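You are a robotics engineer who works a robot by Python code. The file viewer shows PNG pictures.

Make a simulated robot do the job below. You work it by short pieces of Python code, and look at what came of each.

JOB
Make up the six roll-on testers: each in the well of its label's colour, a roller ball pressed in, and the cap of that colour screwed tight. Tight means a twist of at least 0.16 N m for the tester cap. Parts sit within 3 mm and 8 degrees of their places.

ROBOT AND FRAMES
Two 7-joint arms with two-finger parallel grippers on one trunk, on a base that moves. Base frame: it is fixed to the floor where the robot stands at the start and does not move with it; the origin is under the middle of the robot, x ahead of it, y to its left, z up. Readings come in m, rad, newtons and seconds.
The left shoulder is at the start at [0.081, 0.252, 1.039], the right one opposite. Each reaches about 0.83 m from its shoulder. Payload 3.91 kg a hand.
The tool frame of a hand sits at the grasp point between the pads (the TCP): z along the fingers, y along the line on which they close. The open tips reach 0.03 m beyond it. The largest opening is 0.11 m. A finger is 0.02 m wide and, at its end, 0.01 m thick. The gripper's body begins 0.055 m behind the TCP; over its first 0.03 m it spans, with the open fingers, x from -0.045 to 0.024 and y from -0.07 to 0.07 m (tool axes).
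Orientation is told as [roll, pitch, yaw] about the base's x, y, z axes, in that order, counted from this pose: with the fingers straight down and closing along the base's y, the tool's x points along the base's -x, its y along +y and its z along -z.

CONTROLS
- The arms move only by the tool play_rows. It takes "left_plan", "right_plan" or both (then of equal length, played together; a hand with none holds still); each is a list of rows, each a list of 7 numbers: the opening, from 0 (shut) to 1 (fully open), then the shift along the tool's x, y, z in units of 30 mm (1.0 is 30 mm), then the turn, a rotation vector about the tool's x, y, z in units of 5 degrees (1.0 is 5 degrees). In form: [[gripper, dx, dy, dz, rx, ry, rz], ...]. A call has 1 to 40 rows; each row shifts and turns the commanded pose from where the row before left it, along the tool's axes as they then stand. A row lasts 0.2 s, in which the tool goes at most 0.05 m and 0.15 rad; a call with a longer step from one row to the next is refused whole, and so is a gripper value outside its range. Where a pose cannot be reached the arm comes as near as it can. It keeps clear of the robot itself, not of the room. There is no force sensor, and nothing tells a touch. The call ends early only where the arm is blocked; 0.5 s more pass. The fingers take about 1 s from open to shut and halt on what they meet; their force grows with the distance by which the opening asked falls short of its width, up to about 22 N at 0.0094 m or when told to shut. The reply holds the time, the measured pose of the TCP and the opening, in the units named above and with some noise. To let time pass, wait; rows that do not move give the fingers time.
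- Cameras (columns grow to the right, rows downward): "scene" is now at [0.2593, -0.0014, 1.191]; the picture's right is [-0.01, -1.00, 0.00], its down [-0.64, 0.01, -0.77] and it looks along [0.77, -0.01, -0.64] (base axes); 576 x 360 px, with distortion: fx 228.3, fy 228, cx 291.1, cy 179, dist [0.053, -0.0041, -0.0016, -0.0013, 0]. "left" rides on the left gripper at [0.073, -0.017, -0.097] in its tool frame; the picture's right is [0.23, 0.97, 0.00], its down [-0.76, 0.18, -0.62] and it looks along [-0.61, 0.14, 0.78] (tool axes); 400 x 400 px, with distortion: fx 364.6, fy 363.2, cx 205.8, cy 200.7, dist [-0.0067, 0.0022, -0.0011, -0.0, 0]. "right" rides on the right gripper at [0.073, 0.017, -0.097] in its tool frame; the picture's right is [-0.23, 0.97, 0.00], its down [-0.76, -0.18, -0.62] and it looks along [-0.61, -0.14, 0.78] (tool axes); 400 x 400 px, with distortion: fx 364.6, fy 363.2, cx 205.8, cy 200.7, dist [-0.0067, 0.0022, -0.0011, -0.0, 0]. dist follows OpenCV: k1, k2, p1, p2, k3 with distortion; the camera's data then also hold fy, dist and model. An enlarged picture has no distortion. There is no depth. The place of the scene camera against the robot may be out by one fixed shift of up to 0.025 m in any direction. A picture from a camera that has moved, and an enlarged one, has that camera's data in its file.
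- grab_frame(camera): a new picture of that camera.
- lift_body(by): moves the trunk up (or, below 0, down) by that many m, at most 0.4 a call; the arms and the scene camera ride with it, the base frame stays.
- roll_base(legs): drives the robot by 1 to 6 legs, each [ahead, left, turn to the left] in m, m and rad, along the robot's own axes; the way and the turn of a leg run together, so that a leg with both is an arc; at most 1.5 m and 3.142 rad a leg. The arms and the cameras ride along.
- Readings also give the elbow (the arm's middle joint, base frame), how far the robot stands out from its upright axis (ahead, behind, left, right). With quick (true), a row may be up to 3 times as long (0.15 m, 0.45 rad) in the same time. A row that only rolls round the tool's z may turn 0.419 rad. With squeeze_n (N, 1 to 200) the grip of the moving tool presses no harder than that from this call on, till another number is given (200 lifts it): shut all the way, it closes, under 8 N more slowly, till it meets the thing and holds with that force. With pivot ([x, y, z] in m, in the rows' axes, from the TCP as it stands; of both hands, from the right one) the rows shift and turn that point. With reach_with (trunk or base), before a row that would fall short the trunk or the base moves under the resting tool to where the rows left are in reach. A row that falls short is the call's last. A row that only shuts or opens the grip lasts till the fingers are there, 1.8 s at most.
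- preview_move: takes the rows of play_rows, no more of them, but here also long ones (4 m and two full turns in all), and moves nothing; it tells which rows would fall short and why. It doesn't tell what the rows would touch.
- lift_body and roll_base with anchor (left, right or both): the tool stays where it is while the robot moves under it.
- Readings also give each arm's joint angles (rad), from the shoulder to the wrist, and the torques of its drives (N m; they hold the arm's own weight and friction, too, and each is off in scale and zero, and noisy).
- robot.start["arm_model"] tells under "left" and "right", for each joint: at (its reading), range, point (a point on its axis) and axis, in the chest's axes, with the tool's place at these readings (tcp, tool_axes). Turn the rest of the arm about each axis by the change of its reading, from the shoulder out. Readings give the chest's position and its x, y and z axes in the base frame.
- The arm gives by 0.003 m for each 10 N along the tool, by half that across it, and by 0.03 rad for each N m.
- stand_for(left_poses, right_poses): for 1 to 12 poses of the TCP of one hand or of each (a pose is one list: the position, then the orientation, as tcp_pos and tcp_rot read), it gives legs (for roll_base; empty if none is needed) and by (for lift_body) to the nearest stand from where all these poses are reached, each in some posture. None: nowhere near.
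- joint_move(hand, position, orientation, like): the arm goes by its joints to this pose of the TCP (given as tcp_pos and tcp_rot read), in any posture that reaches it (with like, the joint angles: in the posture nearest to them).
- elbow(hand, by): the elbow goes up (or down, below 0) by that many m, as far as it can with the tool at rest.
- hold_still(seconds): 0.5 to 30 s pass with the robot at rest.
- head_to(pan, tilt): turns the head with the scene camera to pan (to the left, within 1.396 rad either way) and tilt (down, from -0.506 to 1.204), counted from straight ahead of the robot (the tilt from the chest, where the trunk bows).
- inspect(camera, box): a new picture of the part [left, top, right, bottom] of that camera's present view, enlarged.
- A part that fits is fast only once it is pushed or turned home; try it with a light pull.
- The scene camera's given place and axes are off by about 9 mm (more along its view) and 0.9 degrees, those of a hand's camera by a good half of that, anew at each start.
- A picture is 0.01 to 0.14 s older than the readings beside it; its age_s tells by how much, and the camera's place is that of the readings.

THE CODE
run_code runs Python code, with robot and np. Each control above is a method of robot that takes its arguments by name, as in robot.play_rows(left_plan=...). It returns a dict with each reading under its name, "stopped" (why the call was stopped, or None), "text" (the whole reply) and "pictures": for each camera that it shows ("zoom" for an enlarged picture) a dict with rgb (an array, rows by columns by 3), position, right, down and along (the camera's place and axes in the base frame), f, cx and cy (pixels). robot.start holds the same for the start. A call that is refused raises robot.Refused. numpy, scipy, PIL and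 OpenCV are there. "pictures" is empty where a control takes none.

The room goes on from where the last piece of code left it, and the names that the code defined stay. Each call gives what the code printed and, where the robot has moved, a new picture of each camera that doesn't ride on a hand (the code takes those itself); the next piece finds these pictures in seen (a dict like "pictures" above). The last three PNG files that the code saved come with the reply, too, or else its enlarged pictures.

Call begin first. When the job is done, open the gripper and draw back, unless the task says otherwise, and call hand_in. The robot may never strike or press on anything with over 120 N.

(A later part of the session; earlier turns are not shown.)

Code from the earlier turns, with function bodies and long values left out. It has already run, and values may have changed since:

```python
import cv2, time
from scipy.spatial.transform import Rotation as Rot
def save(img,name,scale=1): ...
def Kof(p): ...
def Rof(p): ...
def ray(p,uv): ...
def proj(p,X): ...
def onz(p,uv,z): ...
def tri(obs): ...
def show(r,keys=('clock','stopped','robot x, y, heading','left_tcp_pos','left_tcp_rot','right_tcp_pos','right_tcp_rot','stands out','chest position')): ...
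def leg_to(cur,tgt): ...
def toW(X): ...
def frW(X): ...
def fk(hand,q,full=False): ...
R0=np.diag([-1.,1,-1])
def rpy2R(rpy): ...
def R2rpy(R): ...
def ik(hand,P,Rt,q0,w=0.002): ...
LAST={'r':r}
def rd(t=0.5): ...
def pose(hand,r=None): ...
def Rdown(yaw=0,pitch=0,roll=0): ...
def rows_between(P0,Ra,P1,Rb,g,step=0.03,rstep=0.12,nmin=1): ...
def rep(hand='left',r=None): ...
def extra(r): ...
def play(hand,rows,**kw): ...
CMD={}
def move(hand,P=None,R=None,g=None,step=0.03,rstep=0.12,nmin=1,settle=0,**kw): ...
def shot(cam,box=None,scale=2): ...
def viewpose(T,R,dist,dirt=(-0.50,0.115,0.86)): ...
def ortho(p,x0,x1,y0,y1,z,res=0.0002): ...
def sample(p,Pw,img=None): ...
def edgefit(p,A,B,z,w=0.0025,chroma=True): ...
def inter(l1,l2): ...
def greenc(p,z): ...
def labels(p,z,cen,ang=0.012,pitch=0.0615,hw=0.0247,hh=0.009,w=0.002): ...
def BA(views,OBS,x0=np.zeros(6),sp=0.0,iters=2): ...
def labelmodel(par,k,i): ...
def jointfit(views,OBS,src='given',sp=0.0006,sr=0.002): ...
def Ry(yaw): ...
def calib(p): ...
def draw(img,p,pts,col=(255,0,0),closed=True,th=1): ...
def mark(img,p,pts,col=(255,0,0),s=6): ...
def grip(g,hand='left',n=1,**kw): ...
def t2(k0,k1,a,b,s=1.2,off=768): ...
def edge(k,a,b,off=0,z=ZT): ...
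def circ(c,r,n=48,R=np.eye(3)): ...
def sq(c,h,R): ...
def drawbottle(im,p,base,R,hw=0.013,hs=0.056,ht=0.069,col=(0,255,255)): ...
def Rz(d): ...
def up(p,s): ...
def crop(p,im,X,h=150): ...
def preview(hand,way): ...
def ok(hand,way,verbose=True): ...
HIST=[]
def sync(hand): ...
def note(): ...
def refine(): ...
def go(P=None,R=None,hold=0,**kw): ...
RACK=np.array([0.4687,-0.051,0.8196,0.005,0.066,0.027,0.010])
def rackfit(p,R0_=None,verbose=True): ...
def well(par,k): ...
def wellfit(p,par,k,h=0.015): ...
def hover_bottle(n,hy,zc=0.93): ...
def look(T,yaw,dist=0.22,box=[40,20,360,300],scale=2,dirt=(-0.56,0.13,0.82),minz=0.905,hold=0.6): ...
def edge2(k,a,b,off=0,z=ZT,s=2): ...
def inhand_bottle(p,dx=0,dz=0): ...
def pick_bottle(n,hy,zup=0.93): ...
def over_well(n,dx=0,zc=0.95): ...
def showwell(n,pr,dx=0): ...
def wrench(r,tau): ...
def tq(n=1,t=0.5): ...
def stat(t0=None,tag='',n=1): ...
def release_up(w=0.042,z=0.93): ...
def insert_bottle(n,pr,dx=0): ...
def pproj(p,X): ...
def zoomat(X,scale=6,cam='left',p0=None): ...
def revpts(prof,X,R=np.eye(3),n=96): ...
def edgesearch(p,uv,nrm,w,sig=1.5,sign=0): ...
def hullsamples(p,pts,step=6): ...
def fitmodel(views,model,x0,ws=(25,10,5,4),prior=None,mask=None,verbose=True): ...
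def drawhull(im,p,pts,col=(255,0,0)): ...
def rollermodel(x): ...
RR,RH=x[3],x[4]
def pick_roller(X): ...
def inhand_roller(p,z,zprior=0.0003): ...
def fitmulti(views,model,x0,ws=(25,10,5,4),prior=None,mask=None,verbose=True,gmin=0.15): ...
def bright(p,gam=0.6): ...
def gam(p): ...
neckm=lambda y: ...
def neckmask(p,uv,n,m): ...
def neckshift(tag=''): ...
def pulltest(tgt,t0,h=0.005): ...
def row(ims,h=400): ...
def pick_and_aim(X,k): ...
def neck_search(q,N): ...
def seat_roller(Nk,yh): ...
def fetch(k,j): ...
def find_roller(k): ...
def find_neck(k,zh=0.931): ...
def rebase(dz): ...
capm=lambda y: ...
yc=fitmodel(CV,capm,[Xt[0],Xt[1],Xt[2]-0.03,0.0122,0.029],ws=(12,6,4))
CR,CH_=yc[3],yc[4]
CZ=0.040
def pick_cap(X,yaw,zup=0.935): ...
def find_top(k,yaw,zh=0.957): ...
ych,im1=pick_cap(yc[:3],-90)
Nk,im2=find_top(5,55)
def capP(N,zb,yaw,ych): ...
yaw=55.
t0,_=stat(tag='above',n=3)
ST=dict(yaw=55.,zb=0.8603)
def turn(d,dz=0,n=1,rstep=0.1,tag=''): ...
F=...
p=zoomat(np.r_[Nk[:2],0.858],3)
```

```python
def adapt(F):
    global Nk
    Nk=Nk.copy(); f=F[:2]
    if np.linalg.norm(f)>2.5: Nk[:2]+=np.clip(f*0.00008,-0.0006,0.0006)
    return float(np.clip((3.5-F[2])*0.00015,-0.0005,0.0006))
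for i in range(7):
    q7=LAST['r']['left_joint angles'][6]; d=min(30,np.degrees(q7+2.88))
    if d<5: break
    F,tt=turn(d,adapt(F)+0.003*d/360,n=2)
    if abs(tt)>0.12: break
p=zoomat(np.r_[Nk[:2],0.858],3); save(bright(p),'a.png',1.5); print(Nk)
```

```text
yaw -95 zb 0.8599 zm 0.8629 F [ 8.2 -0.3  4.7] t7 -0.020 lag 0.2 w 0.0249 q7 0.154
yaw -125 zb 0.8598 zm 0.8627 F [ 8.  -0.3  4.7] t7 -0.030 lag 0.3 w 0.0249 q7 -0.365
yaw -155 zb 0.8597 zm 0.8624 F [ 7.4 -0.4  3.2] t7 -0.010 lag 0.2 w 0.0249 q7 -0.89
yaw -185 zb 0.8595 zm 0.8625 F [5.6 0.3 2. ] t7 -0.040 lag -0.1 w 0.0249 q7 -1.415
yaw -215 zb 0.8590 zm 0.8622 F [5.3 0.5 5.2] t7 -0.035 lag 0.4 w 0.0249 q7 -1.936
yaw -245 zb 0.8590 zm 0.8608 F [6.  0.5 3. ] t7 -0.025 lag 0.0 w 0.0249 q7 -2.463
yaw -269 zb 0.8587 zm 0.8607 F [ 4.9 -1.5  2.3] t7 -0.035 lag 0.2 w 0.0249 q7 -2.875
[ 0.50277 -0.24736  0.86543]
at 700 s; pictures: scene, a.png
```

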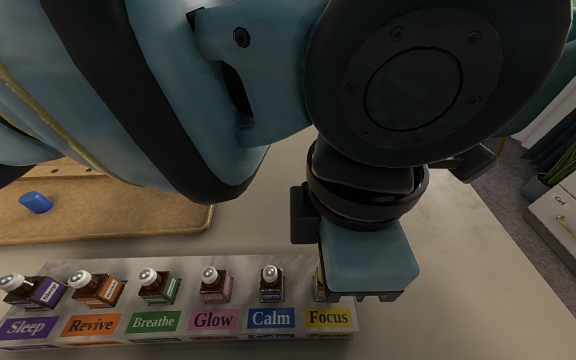

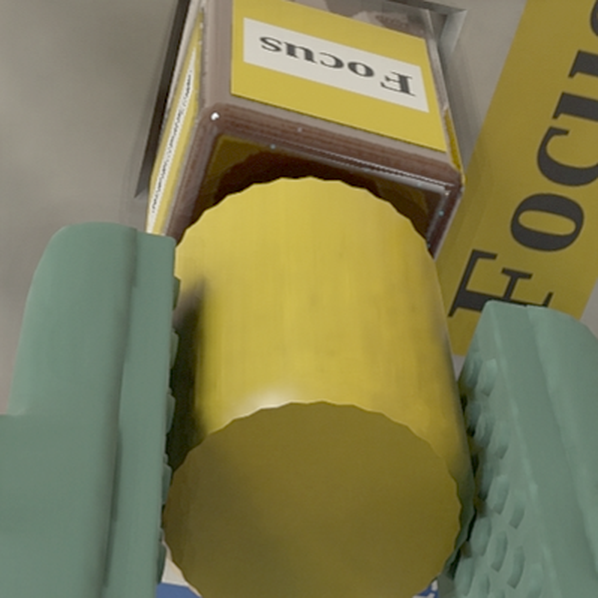

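```python
stat(t0,'now',n=2); rep(); print(CMD['left'][0],toW(LAST['r']['chest position']),toW(LAST['r']['left_elbow']))
print(tq(2)-t0)
p=shot('left',box=[10,0,398,200],scale=2); im=p['rgb'].copy()
for k in range(6):
    draw(im,p,sq(well(RACK,k),0.015,Rz(0.3))); draw(im,p,[labelmodel(RACK,k,i) for i in range(4)],(0,255,255))
save(im,'a.png',1.6)
```

```text
now zc 0.8987 err mm [ 0.  -2.5  2. ] rot [0.  0.5 0.2] w 0.0249 t7 -0.045 F [ 5. -1.  3.]
left P [ 0.50275 -0.25025  0.9007 ] rpy [ 0.52 -0.06 91.33] w 0.0249 q [2.22, 0.079, -1.349, 1.878, 1.681, -1.773, -2.875] t 701.1
[ 0.50274 -0.24772  0.89869] [ 0.19738 -0.19876  1.0206 ] [0.5506  0.04888 1.0242 ]
[ 0.145   -1.29167 -0.92667  2.12167 -0.65833 -0.48333 -0.03   ]
at 702 s; pictures: scene, a.png
```

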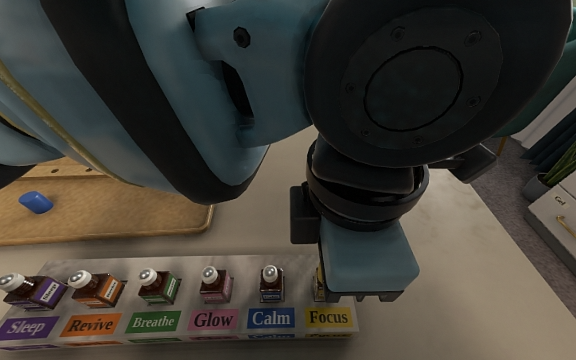

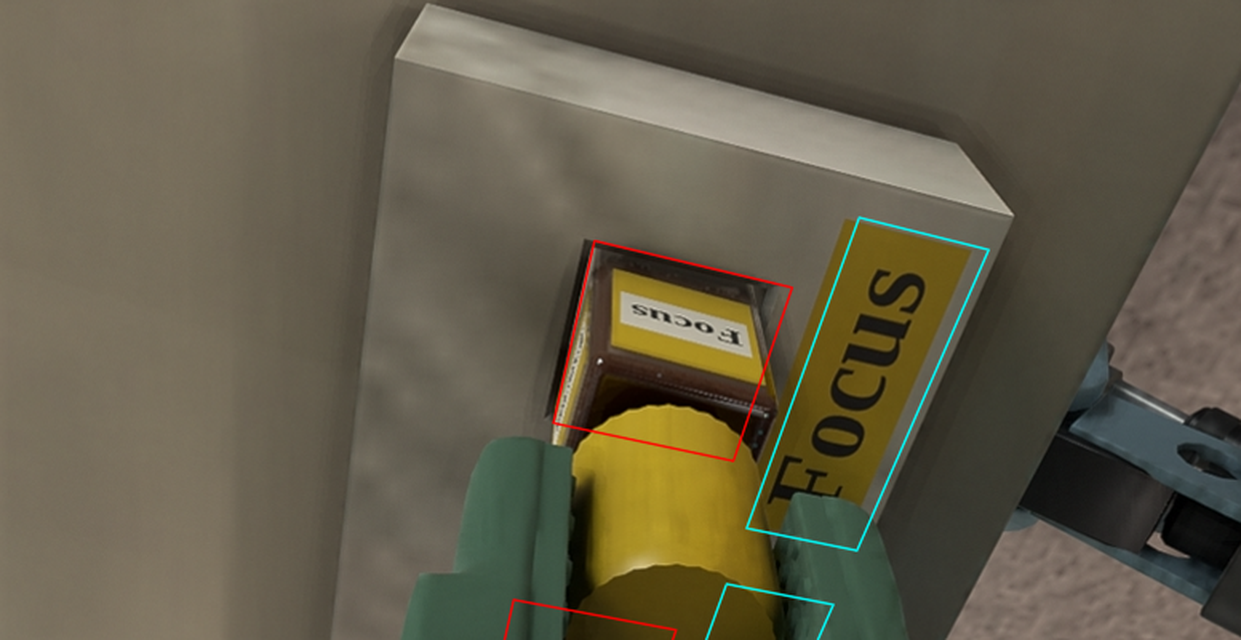

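```python
ta=tq(3); grip(0.037/0.11); tb=tq(3); print('true load before release',wrench(LAST['r'],ta-tb)); stat(tag='free')
p=shot('left',box=[10,0,398,200],scale=2); im=p['rgb'].copy()
for k in range(6):
    draw(im,p,sq(well(RACK,k),0.015,Rz(0.3))); draw(im,p,[labelmodel(RACK,k,i) for i in range(4)],(0,255,255))
save(im,'a.png',1.6); rackfit(p)
```

```text
true load before release [-2.43096 -1.28958  3.80105 -0.05061  0.24707  0.02713]
free zc 0.8987 err mm [ 2.2 -1.6  0.8] rot [-0.   0.1  0. ] w 0.0371 t7 -0.030
rackfit: too few 1
at 706 s; pictures: scene, a.png
```

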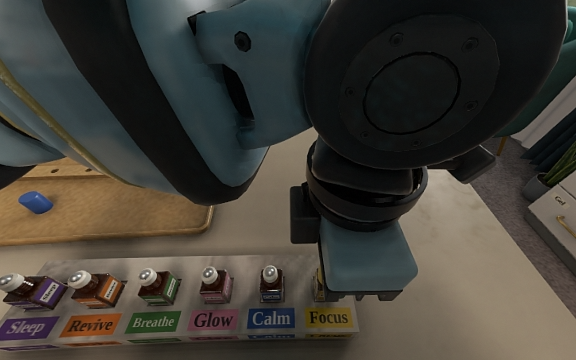

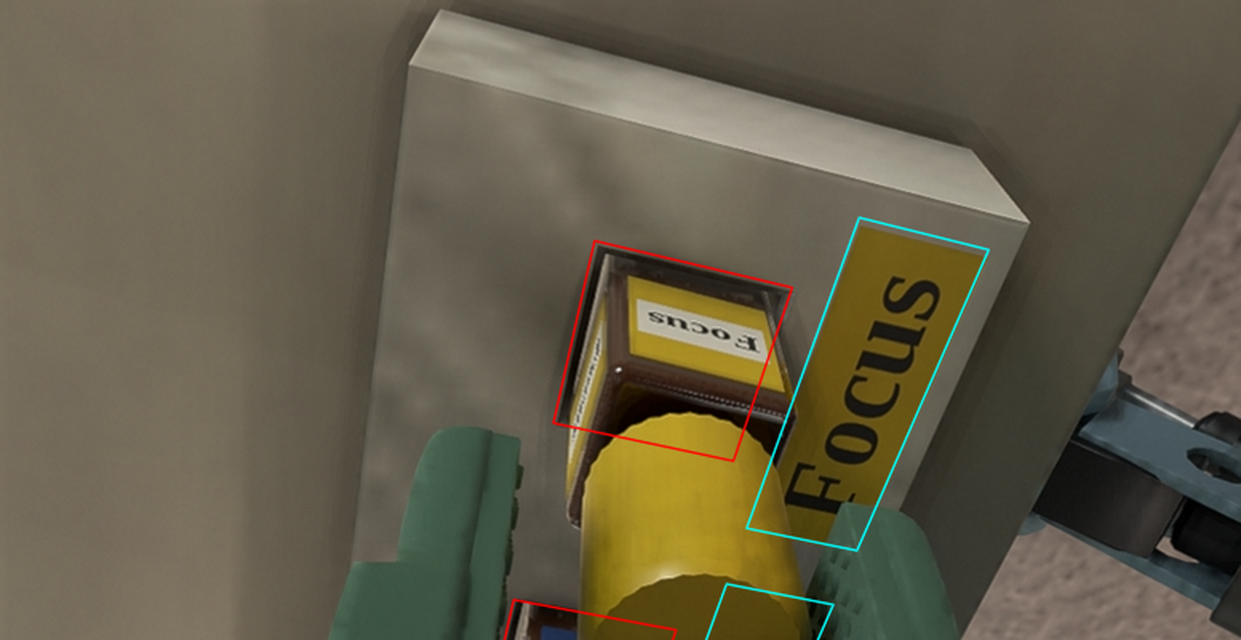

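```python
def unwind(N,zt,q7t=2.8,hold=0.6):
    """turn the open hand back about the vertical through N"""
    q7=LAST['r']['left_joint angles'][6]; d=np.degrees(q7t-q7); n=int(np.ceil(abs(d)/100))
    for i in range(n):
        ST['yaw']+=d/n; go((N[0],N[1],zt),Rdown(ST['yaw']),rstep=0.145)
    rd(hold)
def fit_cap_on(N,zb):
    p=zoomat(np.r_[N[:2],zb+0.015],3)
    y=fitmodel([p],lambda y:capm(np.r_[y,CR,CH_]),np.r_[N[:2],zb],ws=(14,7,4,3),mask=lambda p,uv,n,X:n[:,0]>-0.85,prior=lambda y:[(y[2]-zb)/0.002])
    im=bright(p).copy(); drawhull(im,p,capm(np.r_[y,CR,CH_])); return y,im
Nk=np.array([0.5000,-0.2475,0.8654])
go((Nk[0],Nk[1],0.8987),g=0.042/0.11,step=0.002); rd(0.5)
ya,ima=fit_cap_on(Nk,0.859)
unwind(Nk,0.8987); rep()
yb,imb=fit_cap_on(Nk,0.859); save(row([ima,imb]),'a.png',1.3)
```

```text
fit [ 0.50119 -0.248    0.86   ] n 109 mad 0.55
left P [ 0.50064 -0.24794  0.8991 ] rpy [ 0.17  0.06 55.52] w 0.042 q [2.621, 0.096, -1.707, 1.888, 1.963, -1.361, 2.69] t 717.9
fit [ 0.50056 -0.24811  0.86041] n 108 mad 0.92
at 718 s; pictures: scene, a.png
```

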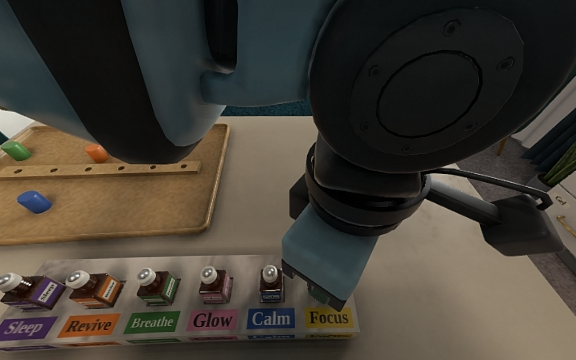

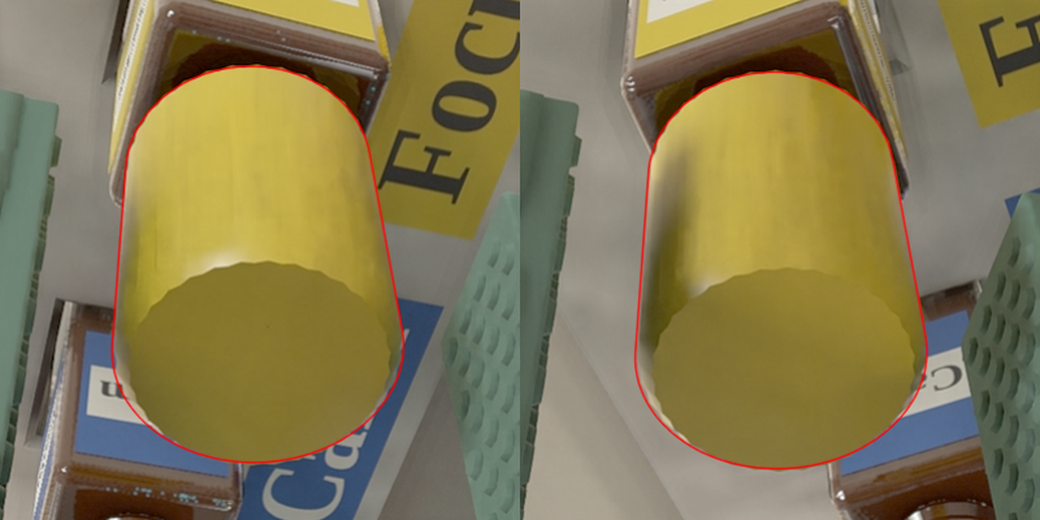

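```python
Nk=np.array([0.5007,-0.2480,0.8654]); ych=np.array([0,0,CZ]); ST['zb']=0.8602
go(capP(Nk,ST['zb'],ST['yaw'],ych),step=0.002); t0=tq(3)
grip(0.0,squeeze_n=12); stat(t0,'shut',n=2)
ST['zb']-=0.0007
def run_turn(step=25,lim=0.10):
    while True:
        q7=LAST['r']['left_joint angles'][6]; d=min(step,np.degrees(q7+2.88))
        if d<4: return False
        F,tt=turn(d,0.0025*d/360,n=1)
        if abs(tt)>lim: return True
        assert F[2]<14
print(run_turn())
p=zoomat(np.r_[Nk[:2],0.858],3); save(bright(p),'a.png',1.2)
```

```text
shut zc 0.9002 err mm [ 1.8 -0.7  0.8] rot [-0.   0.2 -0.1] w 0.0248 t7 -0.045 F [-0.1 -0.8 -0. ]
yaw 31 zb 0.8593 zm 0.8607 F [ 0.8 -0.8  1.9] t7 0.003 lag -0.0 w 0.0248 q7 2.271
yaw 6 zb 0.8592 zm 0.8605 F [ 1.9 -0.7  3.1] t7 -0.027 lag -0.1 w 0.0248 q7 1.85
yaw -19 zb 0.8590 zm 0.8617 F [2.6 0.6 2.9] t7 -0.027 lag 0.1 w 0.0248 q7 1.429
yaw -44 zb 0.8588 zm 0.8615 F [ 3.4 -0.3  2.1] t7 -0.017 lag -0.0 w 0.0248 q7 1.007
yaw -69 zb 0.8586 zm 0.8613 F [ 3.8 -1.3 -0.7] t7 0.013 lag -0.0 w 0.0248 q7 0.581
yaw -94 zb 0.8585 zm 0.8595 F [ 4.8  0.4 -0.9] t7 0.043 lag 0.2 w 0.0248 q7 0.157
yaw -119 zb 0.8583 zm 0.8593 F [ 5.3  0.2 -0.7] t7 0.023 lag 0.3 w 0.0248 q7 -0.272
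yaw -144 zb 0.8581 zm 0.8593 F [ 5.6 -0.1 -2.5] t7 0.033 lag -0.0 w 0.0248 q7 -0.714
yaw -169 zb 0.8579 zm 0.8590 F [ 6.1  0.3 -1.3] t7 0.013 lag 0.1 w 0.0248 q7 -1.14
yaw -194 zb 0.8578 zm 0.8595 F [ 6.6 -0.1 -0.8] t7 0.033 lag 0.0 w 0.0248 q7 -1.574
yaw -219 zb 0.8576 zm 0.8594 F [ 7.6  0.2 -1.1] t7 0.003 lag 0.2 w 0.0248 q7 -2.002
yaw -244 zb 0.8574 zm 0.8591 F [ 6.4  0.3 -2.2] t7 0.043 lag 0.0 w 0.0248 q7 -2.45
yaw -269 zb 0.8572 zm 0.8592 F [ 6.9 -0.1 -1.1] t7 0.003 lag -0.1 w 0.0248 q7 -2.876
False
at 746 s; pictures: scene, a.png
```

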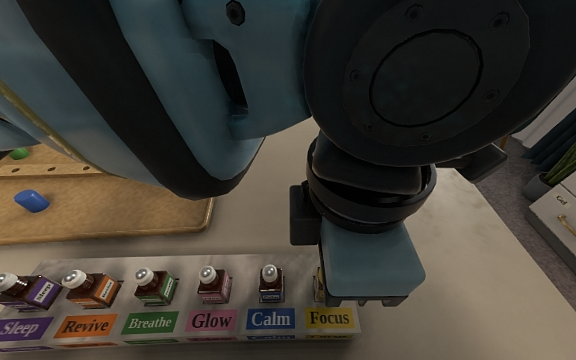

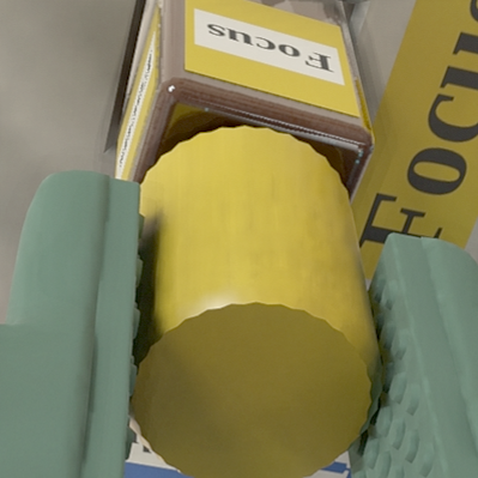

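```python
def let_go(N):
    ta=tq(2); grip(0.042/0.11); tb=tq(2); print('true load before release',wrench(LAST['r'],ta-tb).round(2))
let_go(Nk); zt=CMD['left'][0][2]
ya,ima=fit_cap_on(Nk,0.857)
unwind(Nk,zt); rep()
yb,imb=fit_cap_on(Nk,0.857); save(row([ima,imb]),'a.png',1.3)
```

```text
true load before release [-0.16  0.02 -0.61 -0.02 -0.02  0.01]
fit [ 0.50089 -0.24861  0.85616] n 107 mad 0.57
left P [ 0.50105 -0.24938  0.8987 ] rpy [ 0.34 -0.06 56.15] w 0.042 q [2.731, 0.077, -1.789, 1.883, 2.056, -1.271, 2.648] t 758.9
fit [ 0.50049 -0.24813  0.85607] n 106 mad 0.61
at 759 s; pictures: scene, a.png
```

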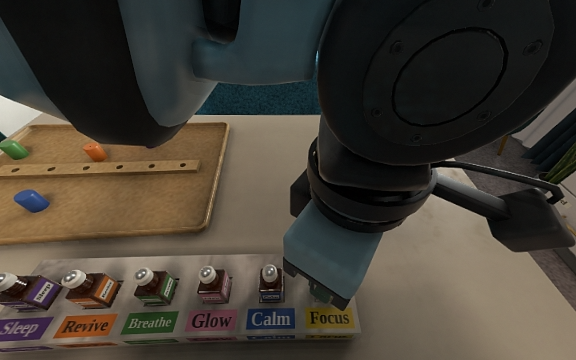

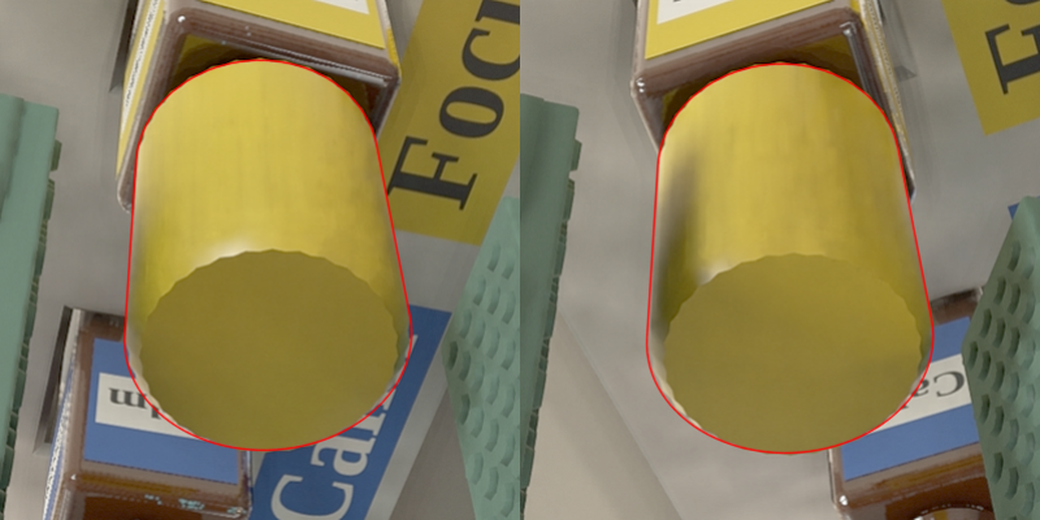

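```python
PITCH=0.0045
def run_turn(step=25,lim=0.10,maxd=999):
    tot=0
    while tot<maxd:
        q7=LAST['r']['left_joint angles'][6]; d=min(step,np.degrees(q7+2.88))
        if d<4: return False
        F,tt=turn(d,PITCH*d/360,n=1); tot+=d
        if abs(tt)>lim: return True
        assert F[2]<14
    return False
def regrip(y,sq=12):
    global Nk,ych,t0
    Nk=np.r_[y[:2],0.8654]; ych=np.array([0,0,CZ]); ST['zb']=y[2]
    go(capP(Nk,ST['zb'],ST['yaw'],ych),step=0.002); t0=tq(3)
    grip(0.0,squeeze_n=sq); stat(t0,'shut',n=1); ST['zb']-=0.0006
regrip((ya+yb)/2)
print(run_turn(step=15))
p=zoomat(np.r_[Nk[:2],0.858],3); save(bright(p),'a.png',1.2)
```

```text
shut zc 0.8961 err mm [ 0.4 -1.   2.5] rot [ 0.2  0.2 -0.2] w 0.0246 t7 -0.010 F [-0.  -0.1 -0.2]
yaw 41 zb 0.8553 zm 0.8585 F [ 0.7  0.1 -0.4] t7 0.017 lag 0.0 w 0.0246 q7 2.412
yaw 26 zb 0.8551 zm 0.8584 F [ 1.1  1.1 -0.5] t7 0.037 lag 0.2 w 0.0246 q7 2.173
yaw 11 zb 0.8550 zm 0.8585 F [2.6 3.7 2.3] t7 -0.013 lag -0.1 w 0.0246 q7 1.92
yaw -4 zb 0.8548 zm 0.8584 F [1.3 1.4 2.2] t7 -0.033 lag -0.1 w 0.0246 q7 1.667
yaw -19 zb 0.8546 zm 0.8583 F [3.4 1.4 1.9] t7 -0.023 lag -0.1 w 0.0246 q7 1.421
yaw -34 zb 0.8544 zm 0.8582 F [3.1 3.1 2.3] t7 -0.023 lag -0.0 w 0.0246 q7 1.164
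yaw -49 zb 0.8542 zm 0.8580 F [4.7 3.4 2.6] t7 -0.053 lag 0.0 w 0.0246 q7 0.918
yaw -64 zb 0.8540 zm 0.8580 F [5.7 0.1 4.4] t7 -0.043 lag -0.1 w 0.0246 q7 0.66
yaw -79 zb 0.8538 zm 0.8580 F [5.4 3.4 4.2] t7 -0.053 lag -0.0 w 0.0246 q7 0.403
yaw -94 zb 0.8536 zm 0.8578 F [6.2 2.3 4. ] t7 0.027 lag -0.1 w 0.0246 q7 0.148
yaw -109 zb 0.8535 zm 0.8576 F [6.3 0.7 3.7] t7 -0.033 lag -0.0 w 0.0246 q7 -0.11
yaw -124 zb 0.8533 zm 0.8575 F [7.3 0.5 4.1] t7 -0.013 lag -0.0 w 0.0246 q7 -0.365
yaw -139 zb 0.8531 zm 0.8564 F [8.  0.8 4.1] t7 -0.023 lag -0.1 w 0.0246 q7 -0.621
yaw -154 zb 0.8529 zm 0.8563 F [7.2 3.  5.3] t7 -0.023 lag -0.0 w 0.0246 q7 -0.881
yaw -169 zb 0.8527 zm 0.8561 F [8.3 0.6 6.2] t7 -0.003 lag 0.0 w 0.0246 q7 -1.138
yaw -184 zb 0.8525 zm 0.8559 F [ 9.  -0.2  5.4] t7 -0.013 lag -0.1 w 0.0246 q7 -1.4
yaw -199 zb 0.8523 zm 0.8557 F [8.6 1.1 6.2] t7 -0.003 lag 0.2 w 0.0246 q7 -1.651
yaw -214 zb 0.8521 zm 0.8555 F [9.  0.3 5.7] t7 -0.023 lag -0.3 w 0.0246 q7 -1.92
yaw -229 zb 0.8520 zm 0.8554 F [10.1  0.6  6. ] t7 -0.013 lag 0.0 w 0.0246 q7 -2.175
yaw -244 zb 0.8518 zm 0.8552 F [9.3 1.7 7.7] t7 -0.043 lag 0.2 w 0.0247 q7 -2.435
yaw -259 zb 0.8516 zm 0.8563 F [8.8 1.5 5.1] t7 -0.033 lag 0.0 w 0.0247 q7 -2.695
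yaw -269 zb 0.8514 zm 0.8562 F [9.9 1.4 7.8] t7 -0.023 lag 0.0 w 0.0248 q7 -2.88
False
at 794 s; pictures: scene, a.png
```

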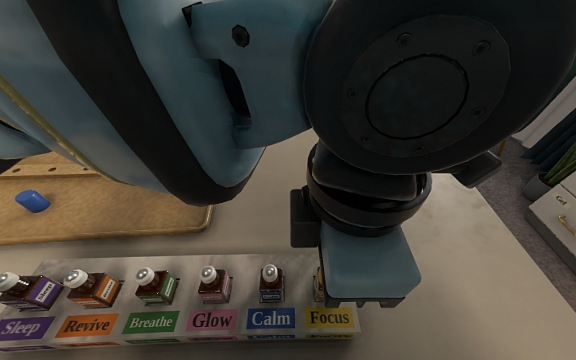

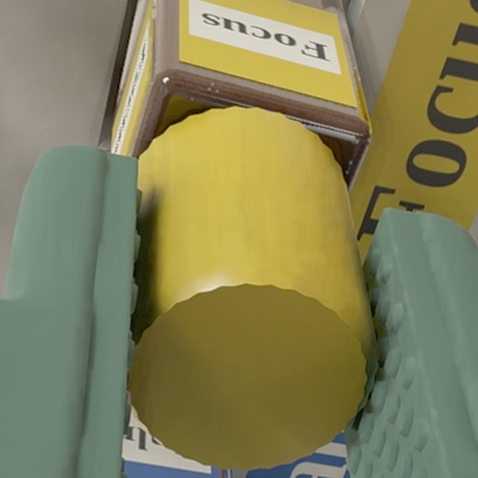

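```python
let_go(Nk); zt=CMD['left'][0][2]+0.002; go((Nk[0],Nk[1],zt))
rd(0.5); ya,ima=fit_cap_on(Nk,0.853)
unwind(Nk,zt); rep()
yb,imb=fit_cap_on(Nk,0.853); save(row([ima,imb]),'a.png',1.3)
```

```text
true load before release [ 1.6   1.78 10.08  0.03  0.17  0.02]
fit [ 0.50093 -0.24867  0.85563] n 109 mad 0.54
left P [ 0.50218 -0.2501   0.8939 ] rpy [ 0.29 -0.   55.81] w 0.0416 q [2.709, 0.075, -1.784, 1.885, 2.033, -1.278, 2.653] t 807.7
fit [ 0.50008 -0.24806  0.85585] n 105 mad 0.59
at 808 s; pictures: scene, a.png
```

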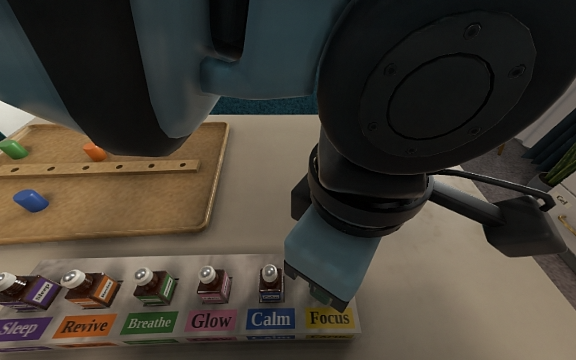

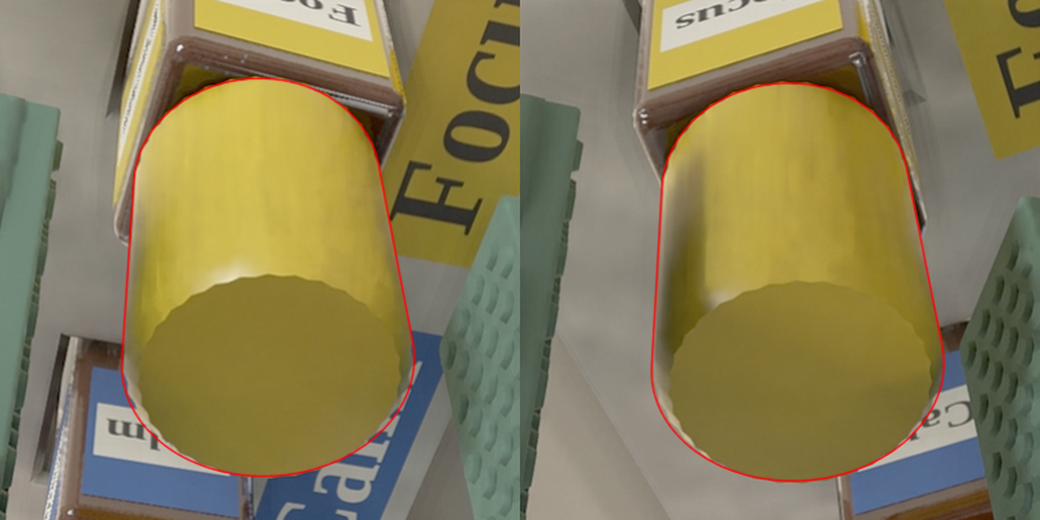

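```python
regrip((ya+yb)/2)
def ribshot():
    P,R=CMD['left']; return zoomat(P+R@[0,0,CZ-0.024],4)
def turnq(d,dz=0,rstep=0.1,extra_rows=0):
    ST['yaw']-=d; ST['zb']-=dz
    r=move('left',capP(Nk,ST['zb'],ST['yaw'],ych),Rdown(ST['yaw']),rstep=rstep,step=0.002); assert not r.get('bad')
    Pm,Rm=pose('left'); a=r['left_joint torques'][6]-t0[6]; q=r['left_joint angles'][6]; c=r['clock']
    r2=rd(0.5); 
    print(f"yaw {ST['yaw']:.1f} t7 at end {a:.3f} later {r2['left_joint torques'][6]-t0[6]:.3f} q7 {q} {r2['left_joint angles'][6]} t {c} w {r2['left_grip_width']}")
    return a
turnq(10); a=ribshot(); turnq(5); b=ribshot(); turnq(5); c=ribshot()
save(row([bright(a),bright(b),bright(c)]),'a.png',1.3)
```

```text
shut zc 0.8957 err mm [ 0.9 -1.3  0.1] rot [ 0.2  0.2 -0.3] w 0.0246 t7 -0.030 F [-0.3  0.4 -0.2]
yaw 45.9 t7 at end -0.030 later -0.020 q7 2.496 2.496 t 812.5 w 0.0246
yaw 40.9 t7 at end -0.080 later -0.040 q7 2.421 2.416 t 813.6 w 0.0246
yaw 35.9 t7 at end -0.020 later 0.000 q7 2.339 2.337 t 814.6 w 0.0246
at 815 s; pictures: scene, a.png
```

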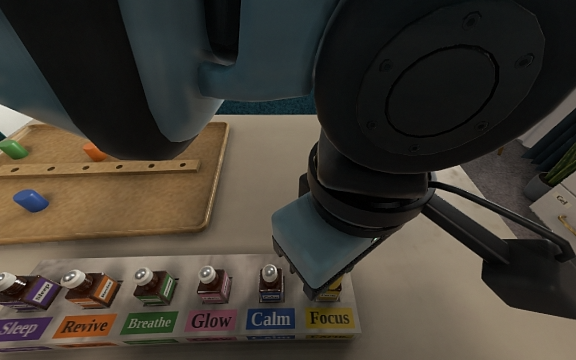

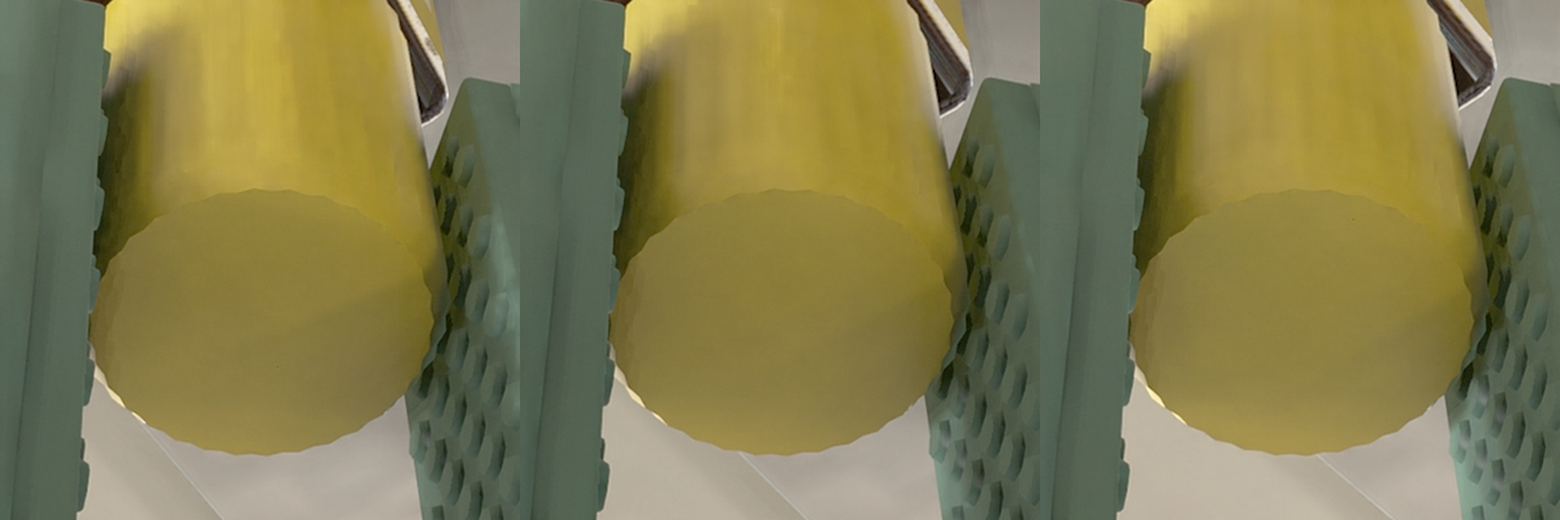

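```python
PITCH=0.0026
def run_turn(step=20,lim=0.10,maxd=999):
    tot=0; log=[]
    while tot<maxd:
        q7=LAST['r']['left_joint angles'][6]; d=min(step,np.degrees(q7+2.88))
        if d<4: break
        ST['yaw']-=d; ST['zb']-=PITCH*d/360; tot+=d
        r=go(capP(Nk,ST['zb'],ST['yaw'],ych),Rdown(ST['yaw']),rstep=0.1,step=0.002)
        a=r['left_joint torques'][6]-t0[6]; F=wrench(r,np.array(r['left_joint torques'])-t0)
        log.append(f"{ST['yaw']:.0f}:{a:.2f}/{F[2]:.0f}N/{(pose('left')[0][2]-CZ)*1000:.1f}")
        if abs(a)>lim: print(' '.join(log)); return True
        assert F[2]<16,log
    print(' '.join(log)); return False
print(run_turn(step=15))
p=zoomat(np.r_[Nk[:2],0.858],3); save(bright(p),'a.png',1.2)
```

```text
21:-0.06/1N/854.9 6:-0.03/0N/854.8 -9:-0.04/-1N/855.2 -24:-0.04/-1N/855.6 -39:-0.17/-2N/855.5
True
at 820 s; pictures: scene, a.png
```

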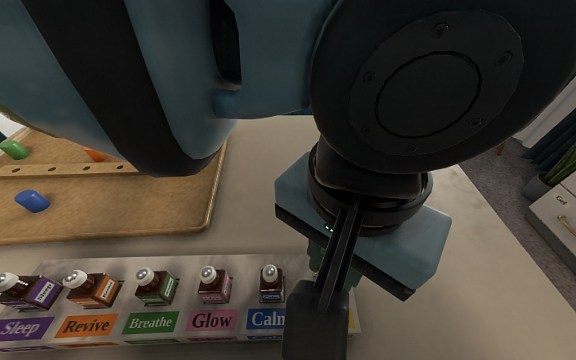

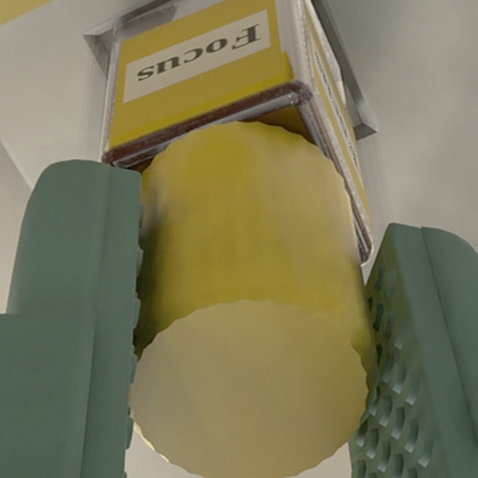

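```python
print([round(rd(0.5)['left_joint torques'][6]-t0[6],3) for i in range(4)])
ims=[bright(ribshot())]
for i in range(4):
    a=turnq(3)
    if i in(1,3) or abs(a)>0.28: ims.append(bright(ribshot()))
    if abs(a)>0.28: break
save(row(ims),'a.png',1.3)
```

```text
[np.float64(-0.08), np.float64(-0.12), np.float64(-0.11), np.float64(-0.09)]
yaw -42.1 t7 at end -0.110 later -0.080 q7 1.037 1.037 t 822.1 w 0.0249
yaw -45.1 t7 at end -0.120 later -0.100 q7 0.986 0.986 t 823.0 w 0.0249
yaw -48.1 t7 at end -0.120 later -0.080 q7 0.929 0.927 t 824.0 w 0.0249
yaw -51.1 t7 at end -0.180 later -0.120 q7 0.881 0.878 t 825.0 w 0.0248
at 825 s; pictures: scene, a.png
```

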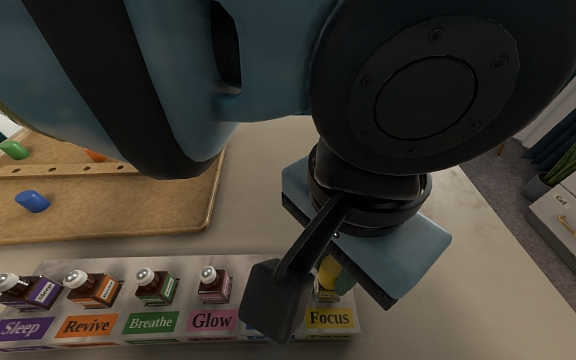

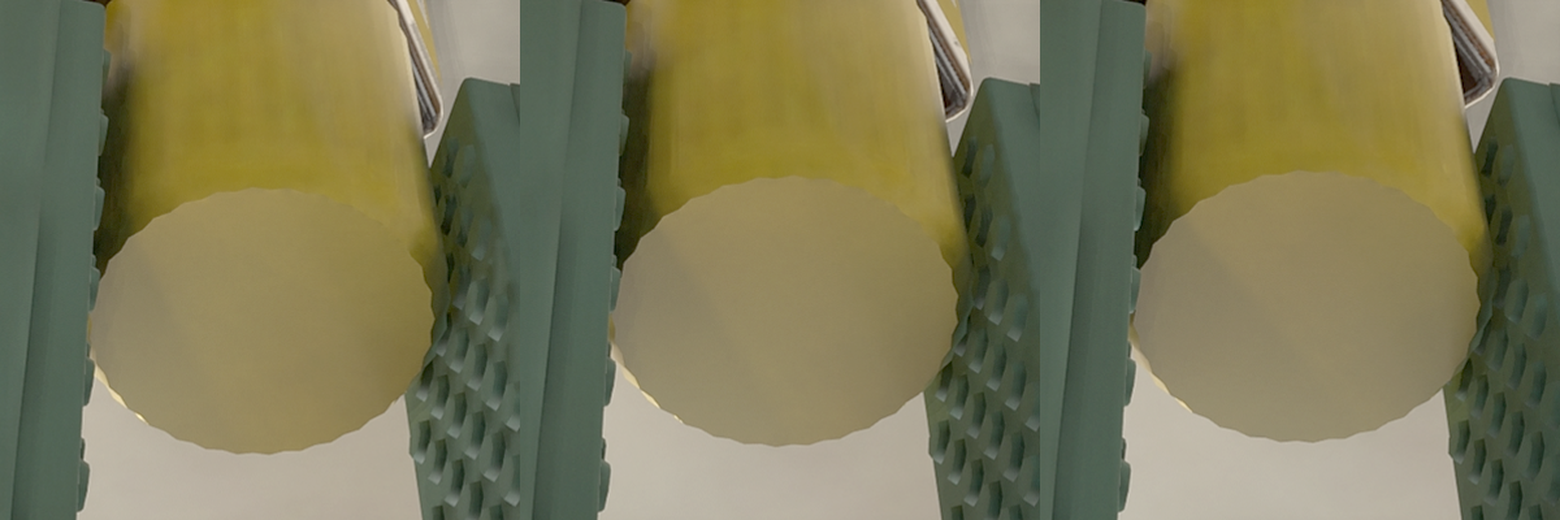

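```python
let_go(Nk); rd(0.5); ya,ima=fit_cap_on(Nk,0.854)
regrip(ya,sq=200)
ims=[bright(ribshot())]
for i in range(6):
    a=turnq(3)
    if i in(2,5) or abs(a)>0.3: ims.append(bright(ribshot()))
    if abs(a)>0.3: break
save(row(ims),'a.png',1.3)
```

```text
true load before release [-0.48 -0.75  0.15  0.16 -0.09  0.13]
fit [ 0.49991 -0.24773  0.85383] n 107 mad 0.68
shut zc 0.8938 err mm [ 1.2 -1.6  0.3] rot [0.2 0.1 0.2] w 0.0244 t7 -0.040 F [0.7 0.6 0.3]
yaw -54.1 t7 at end -0.187 later -0.207 q7 0.831 0.831 t 832.4 w 0.0244
yaw -57.1 t7 at end -0.237 later -0.187 q7 0.782 0.78 t 833.5 w 0.0244
yaw -60.1 t7 at end -0.287 later -0.247 q7 0.728 0.728 t 834.6 w 0.0244
yaw -63.1 t7 at end -0.287 later -0.277 q7 0.684 0.684 t 835.5 w 0.0244
yaw -66.1 t7 at end -0.297 later -0.297 q7 0.634 0.634 t 836.4 w 0.0244
yaw -69.1 t7 at end -0.247 later -0.267 q7 0.585 0.586 t 837.4 w 0.0244
at 838 s; pictures: scene, a.png
```

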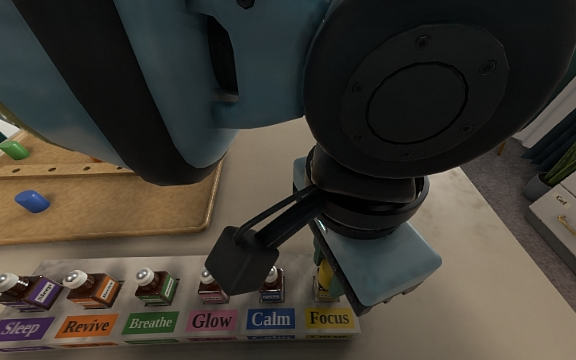

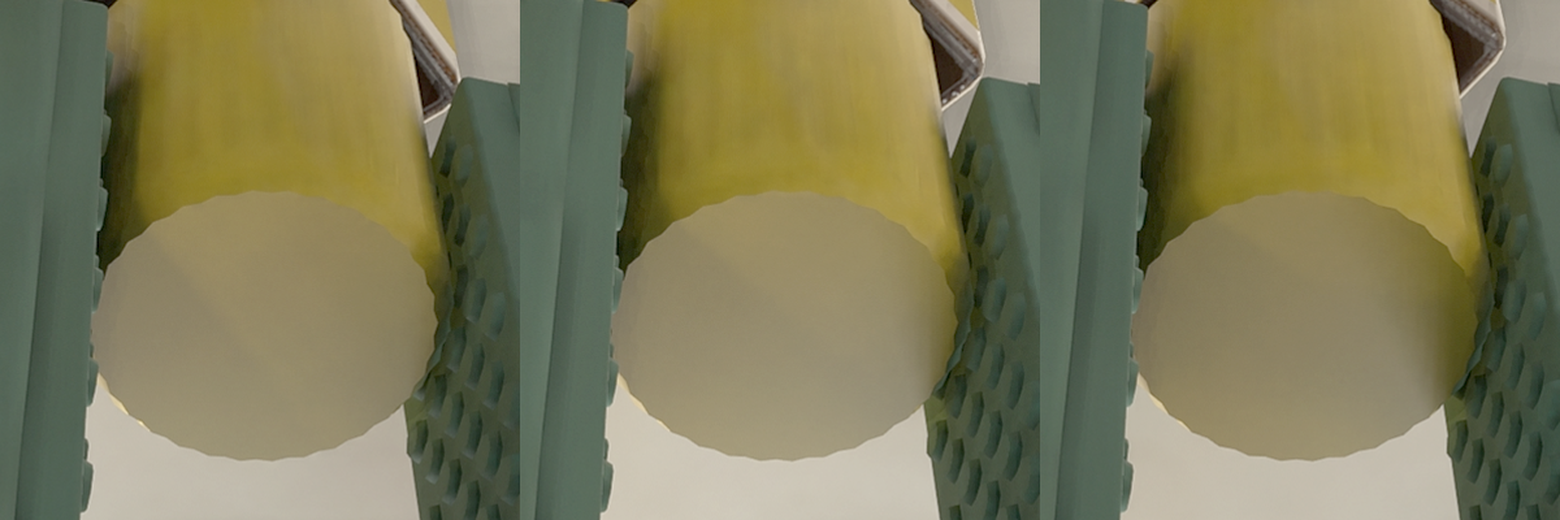

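```python
stat(t0,'held',n=2); let_go(Nk); ya,ima=fit_cap_on(Nk,0.854)
go((Nk[0],Nk[1],0.95),step=0.02); go(None,Rdown(0),hold=0.6); HIST.clear(); note()
p=shot('left',box=[106,10,306,210],scale=2); pr=rackfit(p); imb=bright(p)
go((0.60,0.0,0.95),Rdown(0),step=0.035,hold=0.5); rep()
CAPS=dict(calm=np.array([0.655,0.2226,0.7849]),sleep=np.array([0.829,0.109,0.7849]),revive=np.array([0.775,0.19,0.7849]),glow=np.array([0.845,0.18,0.7849]),breathe=np.array([0.785,0.36,0.7849]))
X=CAPS['calm']; go((X[0],X[1],0.93),Rdown(0),step=0.035,hold=0.5); go((X[0],X[1],0.875),g=0.045/0.11,hold=0.5); refine()
def find_cap(X,yaw=0):
    go((X[0],X[1],0.875),Rdown(yaw),g=0.045/0.11,hold=0.6)
    p=zoomat(X+[0,0,0.015],3)
    y=fitmodel([p],lambda y:capm(np.r_[y,CR,CH_]),X,ws=(30,15,7,4,3),prior=lambda y:[(y[2]-X[2])/0.002])
    im=bright(p).copy(); drawhull(im,p,capm(np.r_[y,CR,CH_])); return y,im
Xc,imc=find_cap(X); save(row([ima,imb,imc]),'a.png',1.3)
```

```text
held zc 0.8932 err mm [ 1.5 -1.1  0.6] rot [-0.2  0.2  0.7] w 0.0244 t7 -0.310 F [ 3.9 -0.   0.2]
true load before release [ 2.86  1.37  0.18 -0.22 -0.11  0.3 ]
fit [ 0.50008 -0.24762  0.85364] n 109 mad 0.86
rackfit: too few 1
left P [ 0.60205 -0.0011   0.9526 ] rpy [ 0.11  0.11 -0.17] w 0.0415 q [2.581, 0.784, -1.625, 1.929, 1.909, -1.681, 1.154] t 848.3
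refine n 4 [ 1.8  -1.22  1.  ] [ 0.07  0.13 -0.15]
fit [0.6553  0.22315 0.78386] n 108 mad 0.46
at 853 s; pictures: scene, a.png
```

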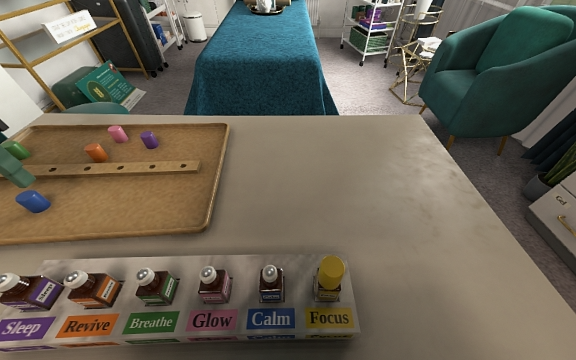

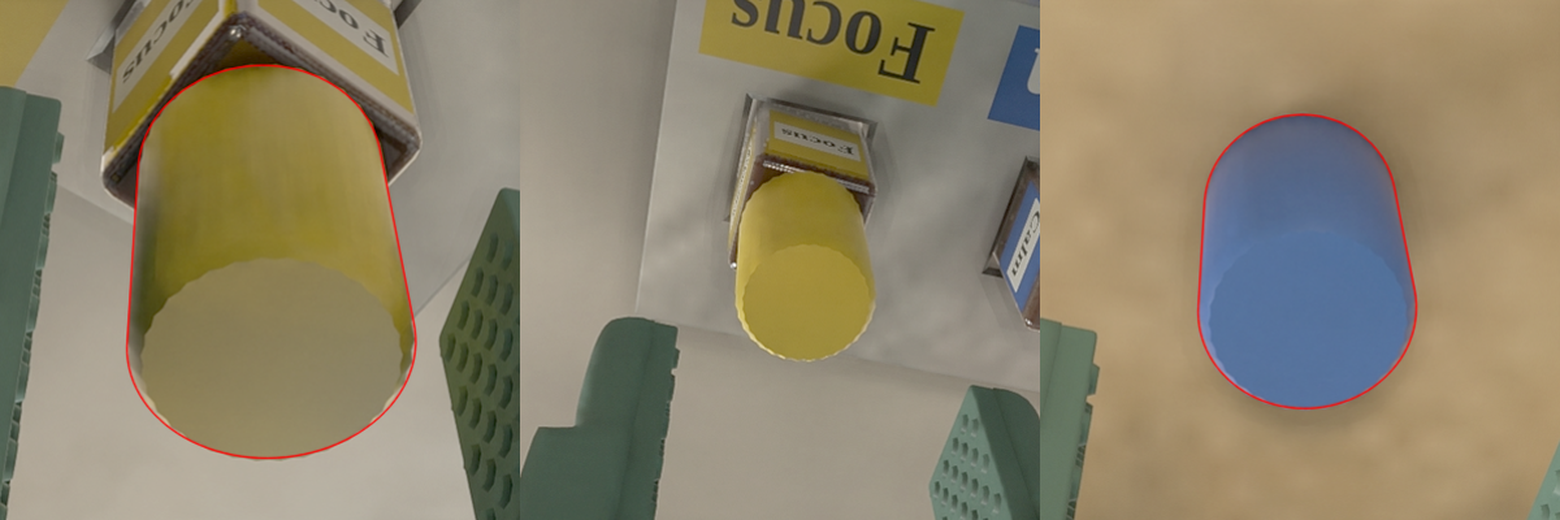

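```python
def start_yaw(k):
    N=well(RACK,k); go((N[0],N[1],0.957),Rdown(0),step=0.03)
    return float(np.degrees(2.62-LAST['r']['left_joint angles'][6]))
def set_on(k):
    global Nk,t0
    yaw=start_yaw(k); Nk,im2=find_top(k,yaw)
    assert np.linalg.norm((Nk-well(RACK,k))[:2])<0.005
    dz=Nk[2]-0.8654
    go(capP(Nk,0.884+dz,yaw,ych),step=0.015); t0,_=stat(tag='above',n=2)
    for zb in (0.876,0.871,0.866,0.8635,0.862,0.861,0.860,0.859,0.858):
        go(capP(Nk,zb+dz,yaw,ych),step=0.0015); t,e=stat(t0,f'zb={zb}',n=1)
        if wrench(LAST['r'],t-t0)[2]>3.2: break
    ST['yaw']=yaw; ST['zb']=zb+dz
    return zb,[im2,bright(zoomat(np.r_[Nk[:2],0.864],3))]
ych,im1=pick_cap(Xc,0,0.957)
zb,ims=set_on(4); save(row([im1]+ims),'a.png',1.2)
```

```text
above zc 0.8539 err mm [-0.2  0.8  0.3] rot [ 0.1  0.1 -0.2] w 0.0376 t7 -0.010
down zc 0.8239 err mm [-0.4  0.1 -0.9] rot [ 0.1  0.1 -0.2] w 0.0376 t7 -0.050 F [ 2.8 -0.9 -0.1]
shut zc 0.8239 err mm [-0.5  0.2 -0.9] rot [ 0.1  0.1 -0.2] w 0.0247 t7 -0.050 F [ 1.3 -0.9  0.2]
out zc 0.9570 err mm [-0.3 -0.7 -1.9] rot [ 0.1  0.1 -0.2] w 0.0247 t7 -0.030 F [-5.9  1.  -0.7]
fit [-0.00063  0.00014  0.04   ] n 47 mad 1.71
left P [ 0.50052 -0.18437  0.956  ] rpy [-0.06  0.06 53.23] w 0.0247 q [2.686, 0.309, -1.618, 2.002, 2.051, -1.475, 2.587] t 867.4
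fit [ 0.49945 -0.18237  0.86634] n 77 mad 0.03
above zc 0.9249 err mm [ 0.8 -1.6 -0.8] rot [-0.1 -0.  -0.2] w 0.0247 t7 -0.030
zb=0.876 zc 0.9169 err mm [ 0.4 -0.  -0.7] rot [-0.1 -0.  -0.2] w 0.0247 t7 -0.020 F [0.8 1.  0.4]
zb=0.871 zc 0.9119 err mm [-0.7 -0.6 -0.6] rot [-0.1 -0.  -0.2] w 0.0247 t7 0.000 F [1.4 0.4 0.2]
zb=0.866 zc 0.9069 err mm [ 1.4 -2.1 -1.4] rot [-0.1 -0.  -0.2] w 0.0247 t7 -0.030 F [1.3 1.2 0.7]
zb=0.8635 zc 0.9044 err mm [-0.2 -1.2 -1.1] rot [-0.1 -0.  -0.2] w 0.0247 t7 0.000 F [ 1.2 -0.6  0.2]
zb=0.862 zc 0.9029 err mm [ 0.9  0.2 -0.7] rot [ 0.  -0.1 -0.2] w 0.0247 t7 -0.050 F [1.6 1.7 0.5]
zb=0.861 zc 0.9019 err mm [0.9 0.2 0.3] rot [-0.1 -0.  -0.2] w 0.0247 t7 -0.060 F [1.2 1.7 2.7]
zb=0.86 zc 0.9009 err mm [1.  0.2 1.2] rot [-0.1 -0.  -0.2] w 0.0247 t7 -0.060 F [1.3 1.4 5.3]
at 879 s; pictures: scene, a.png
```

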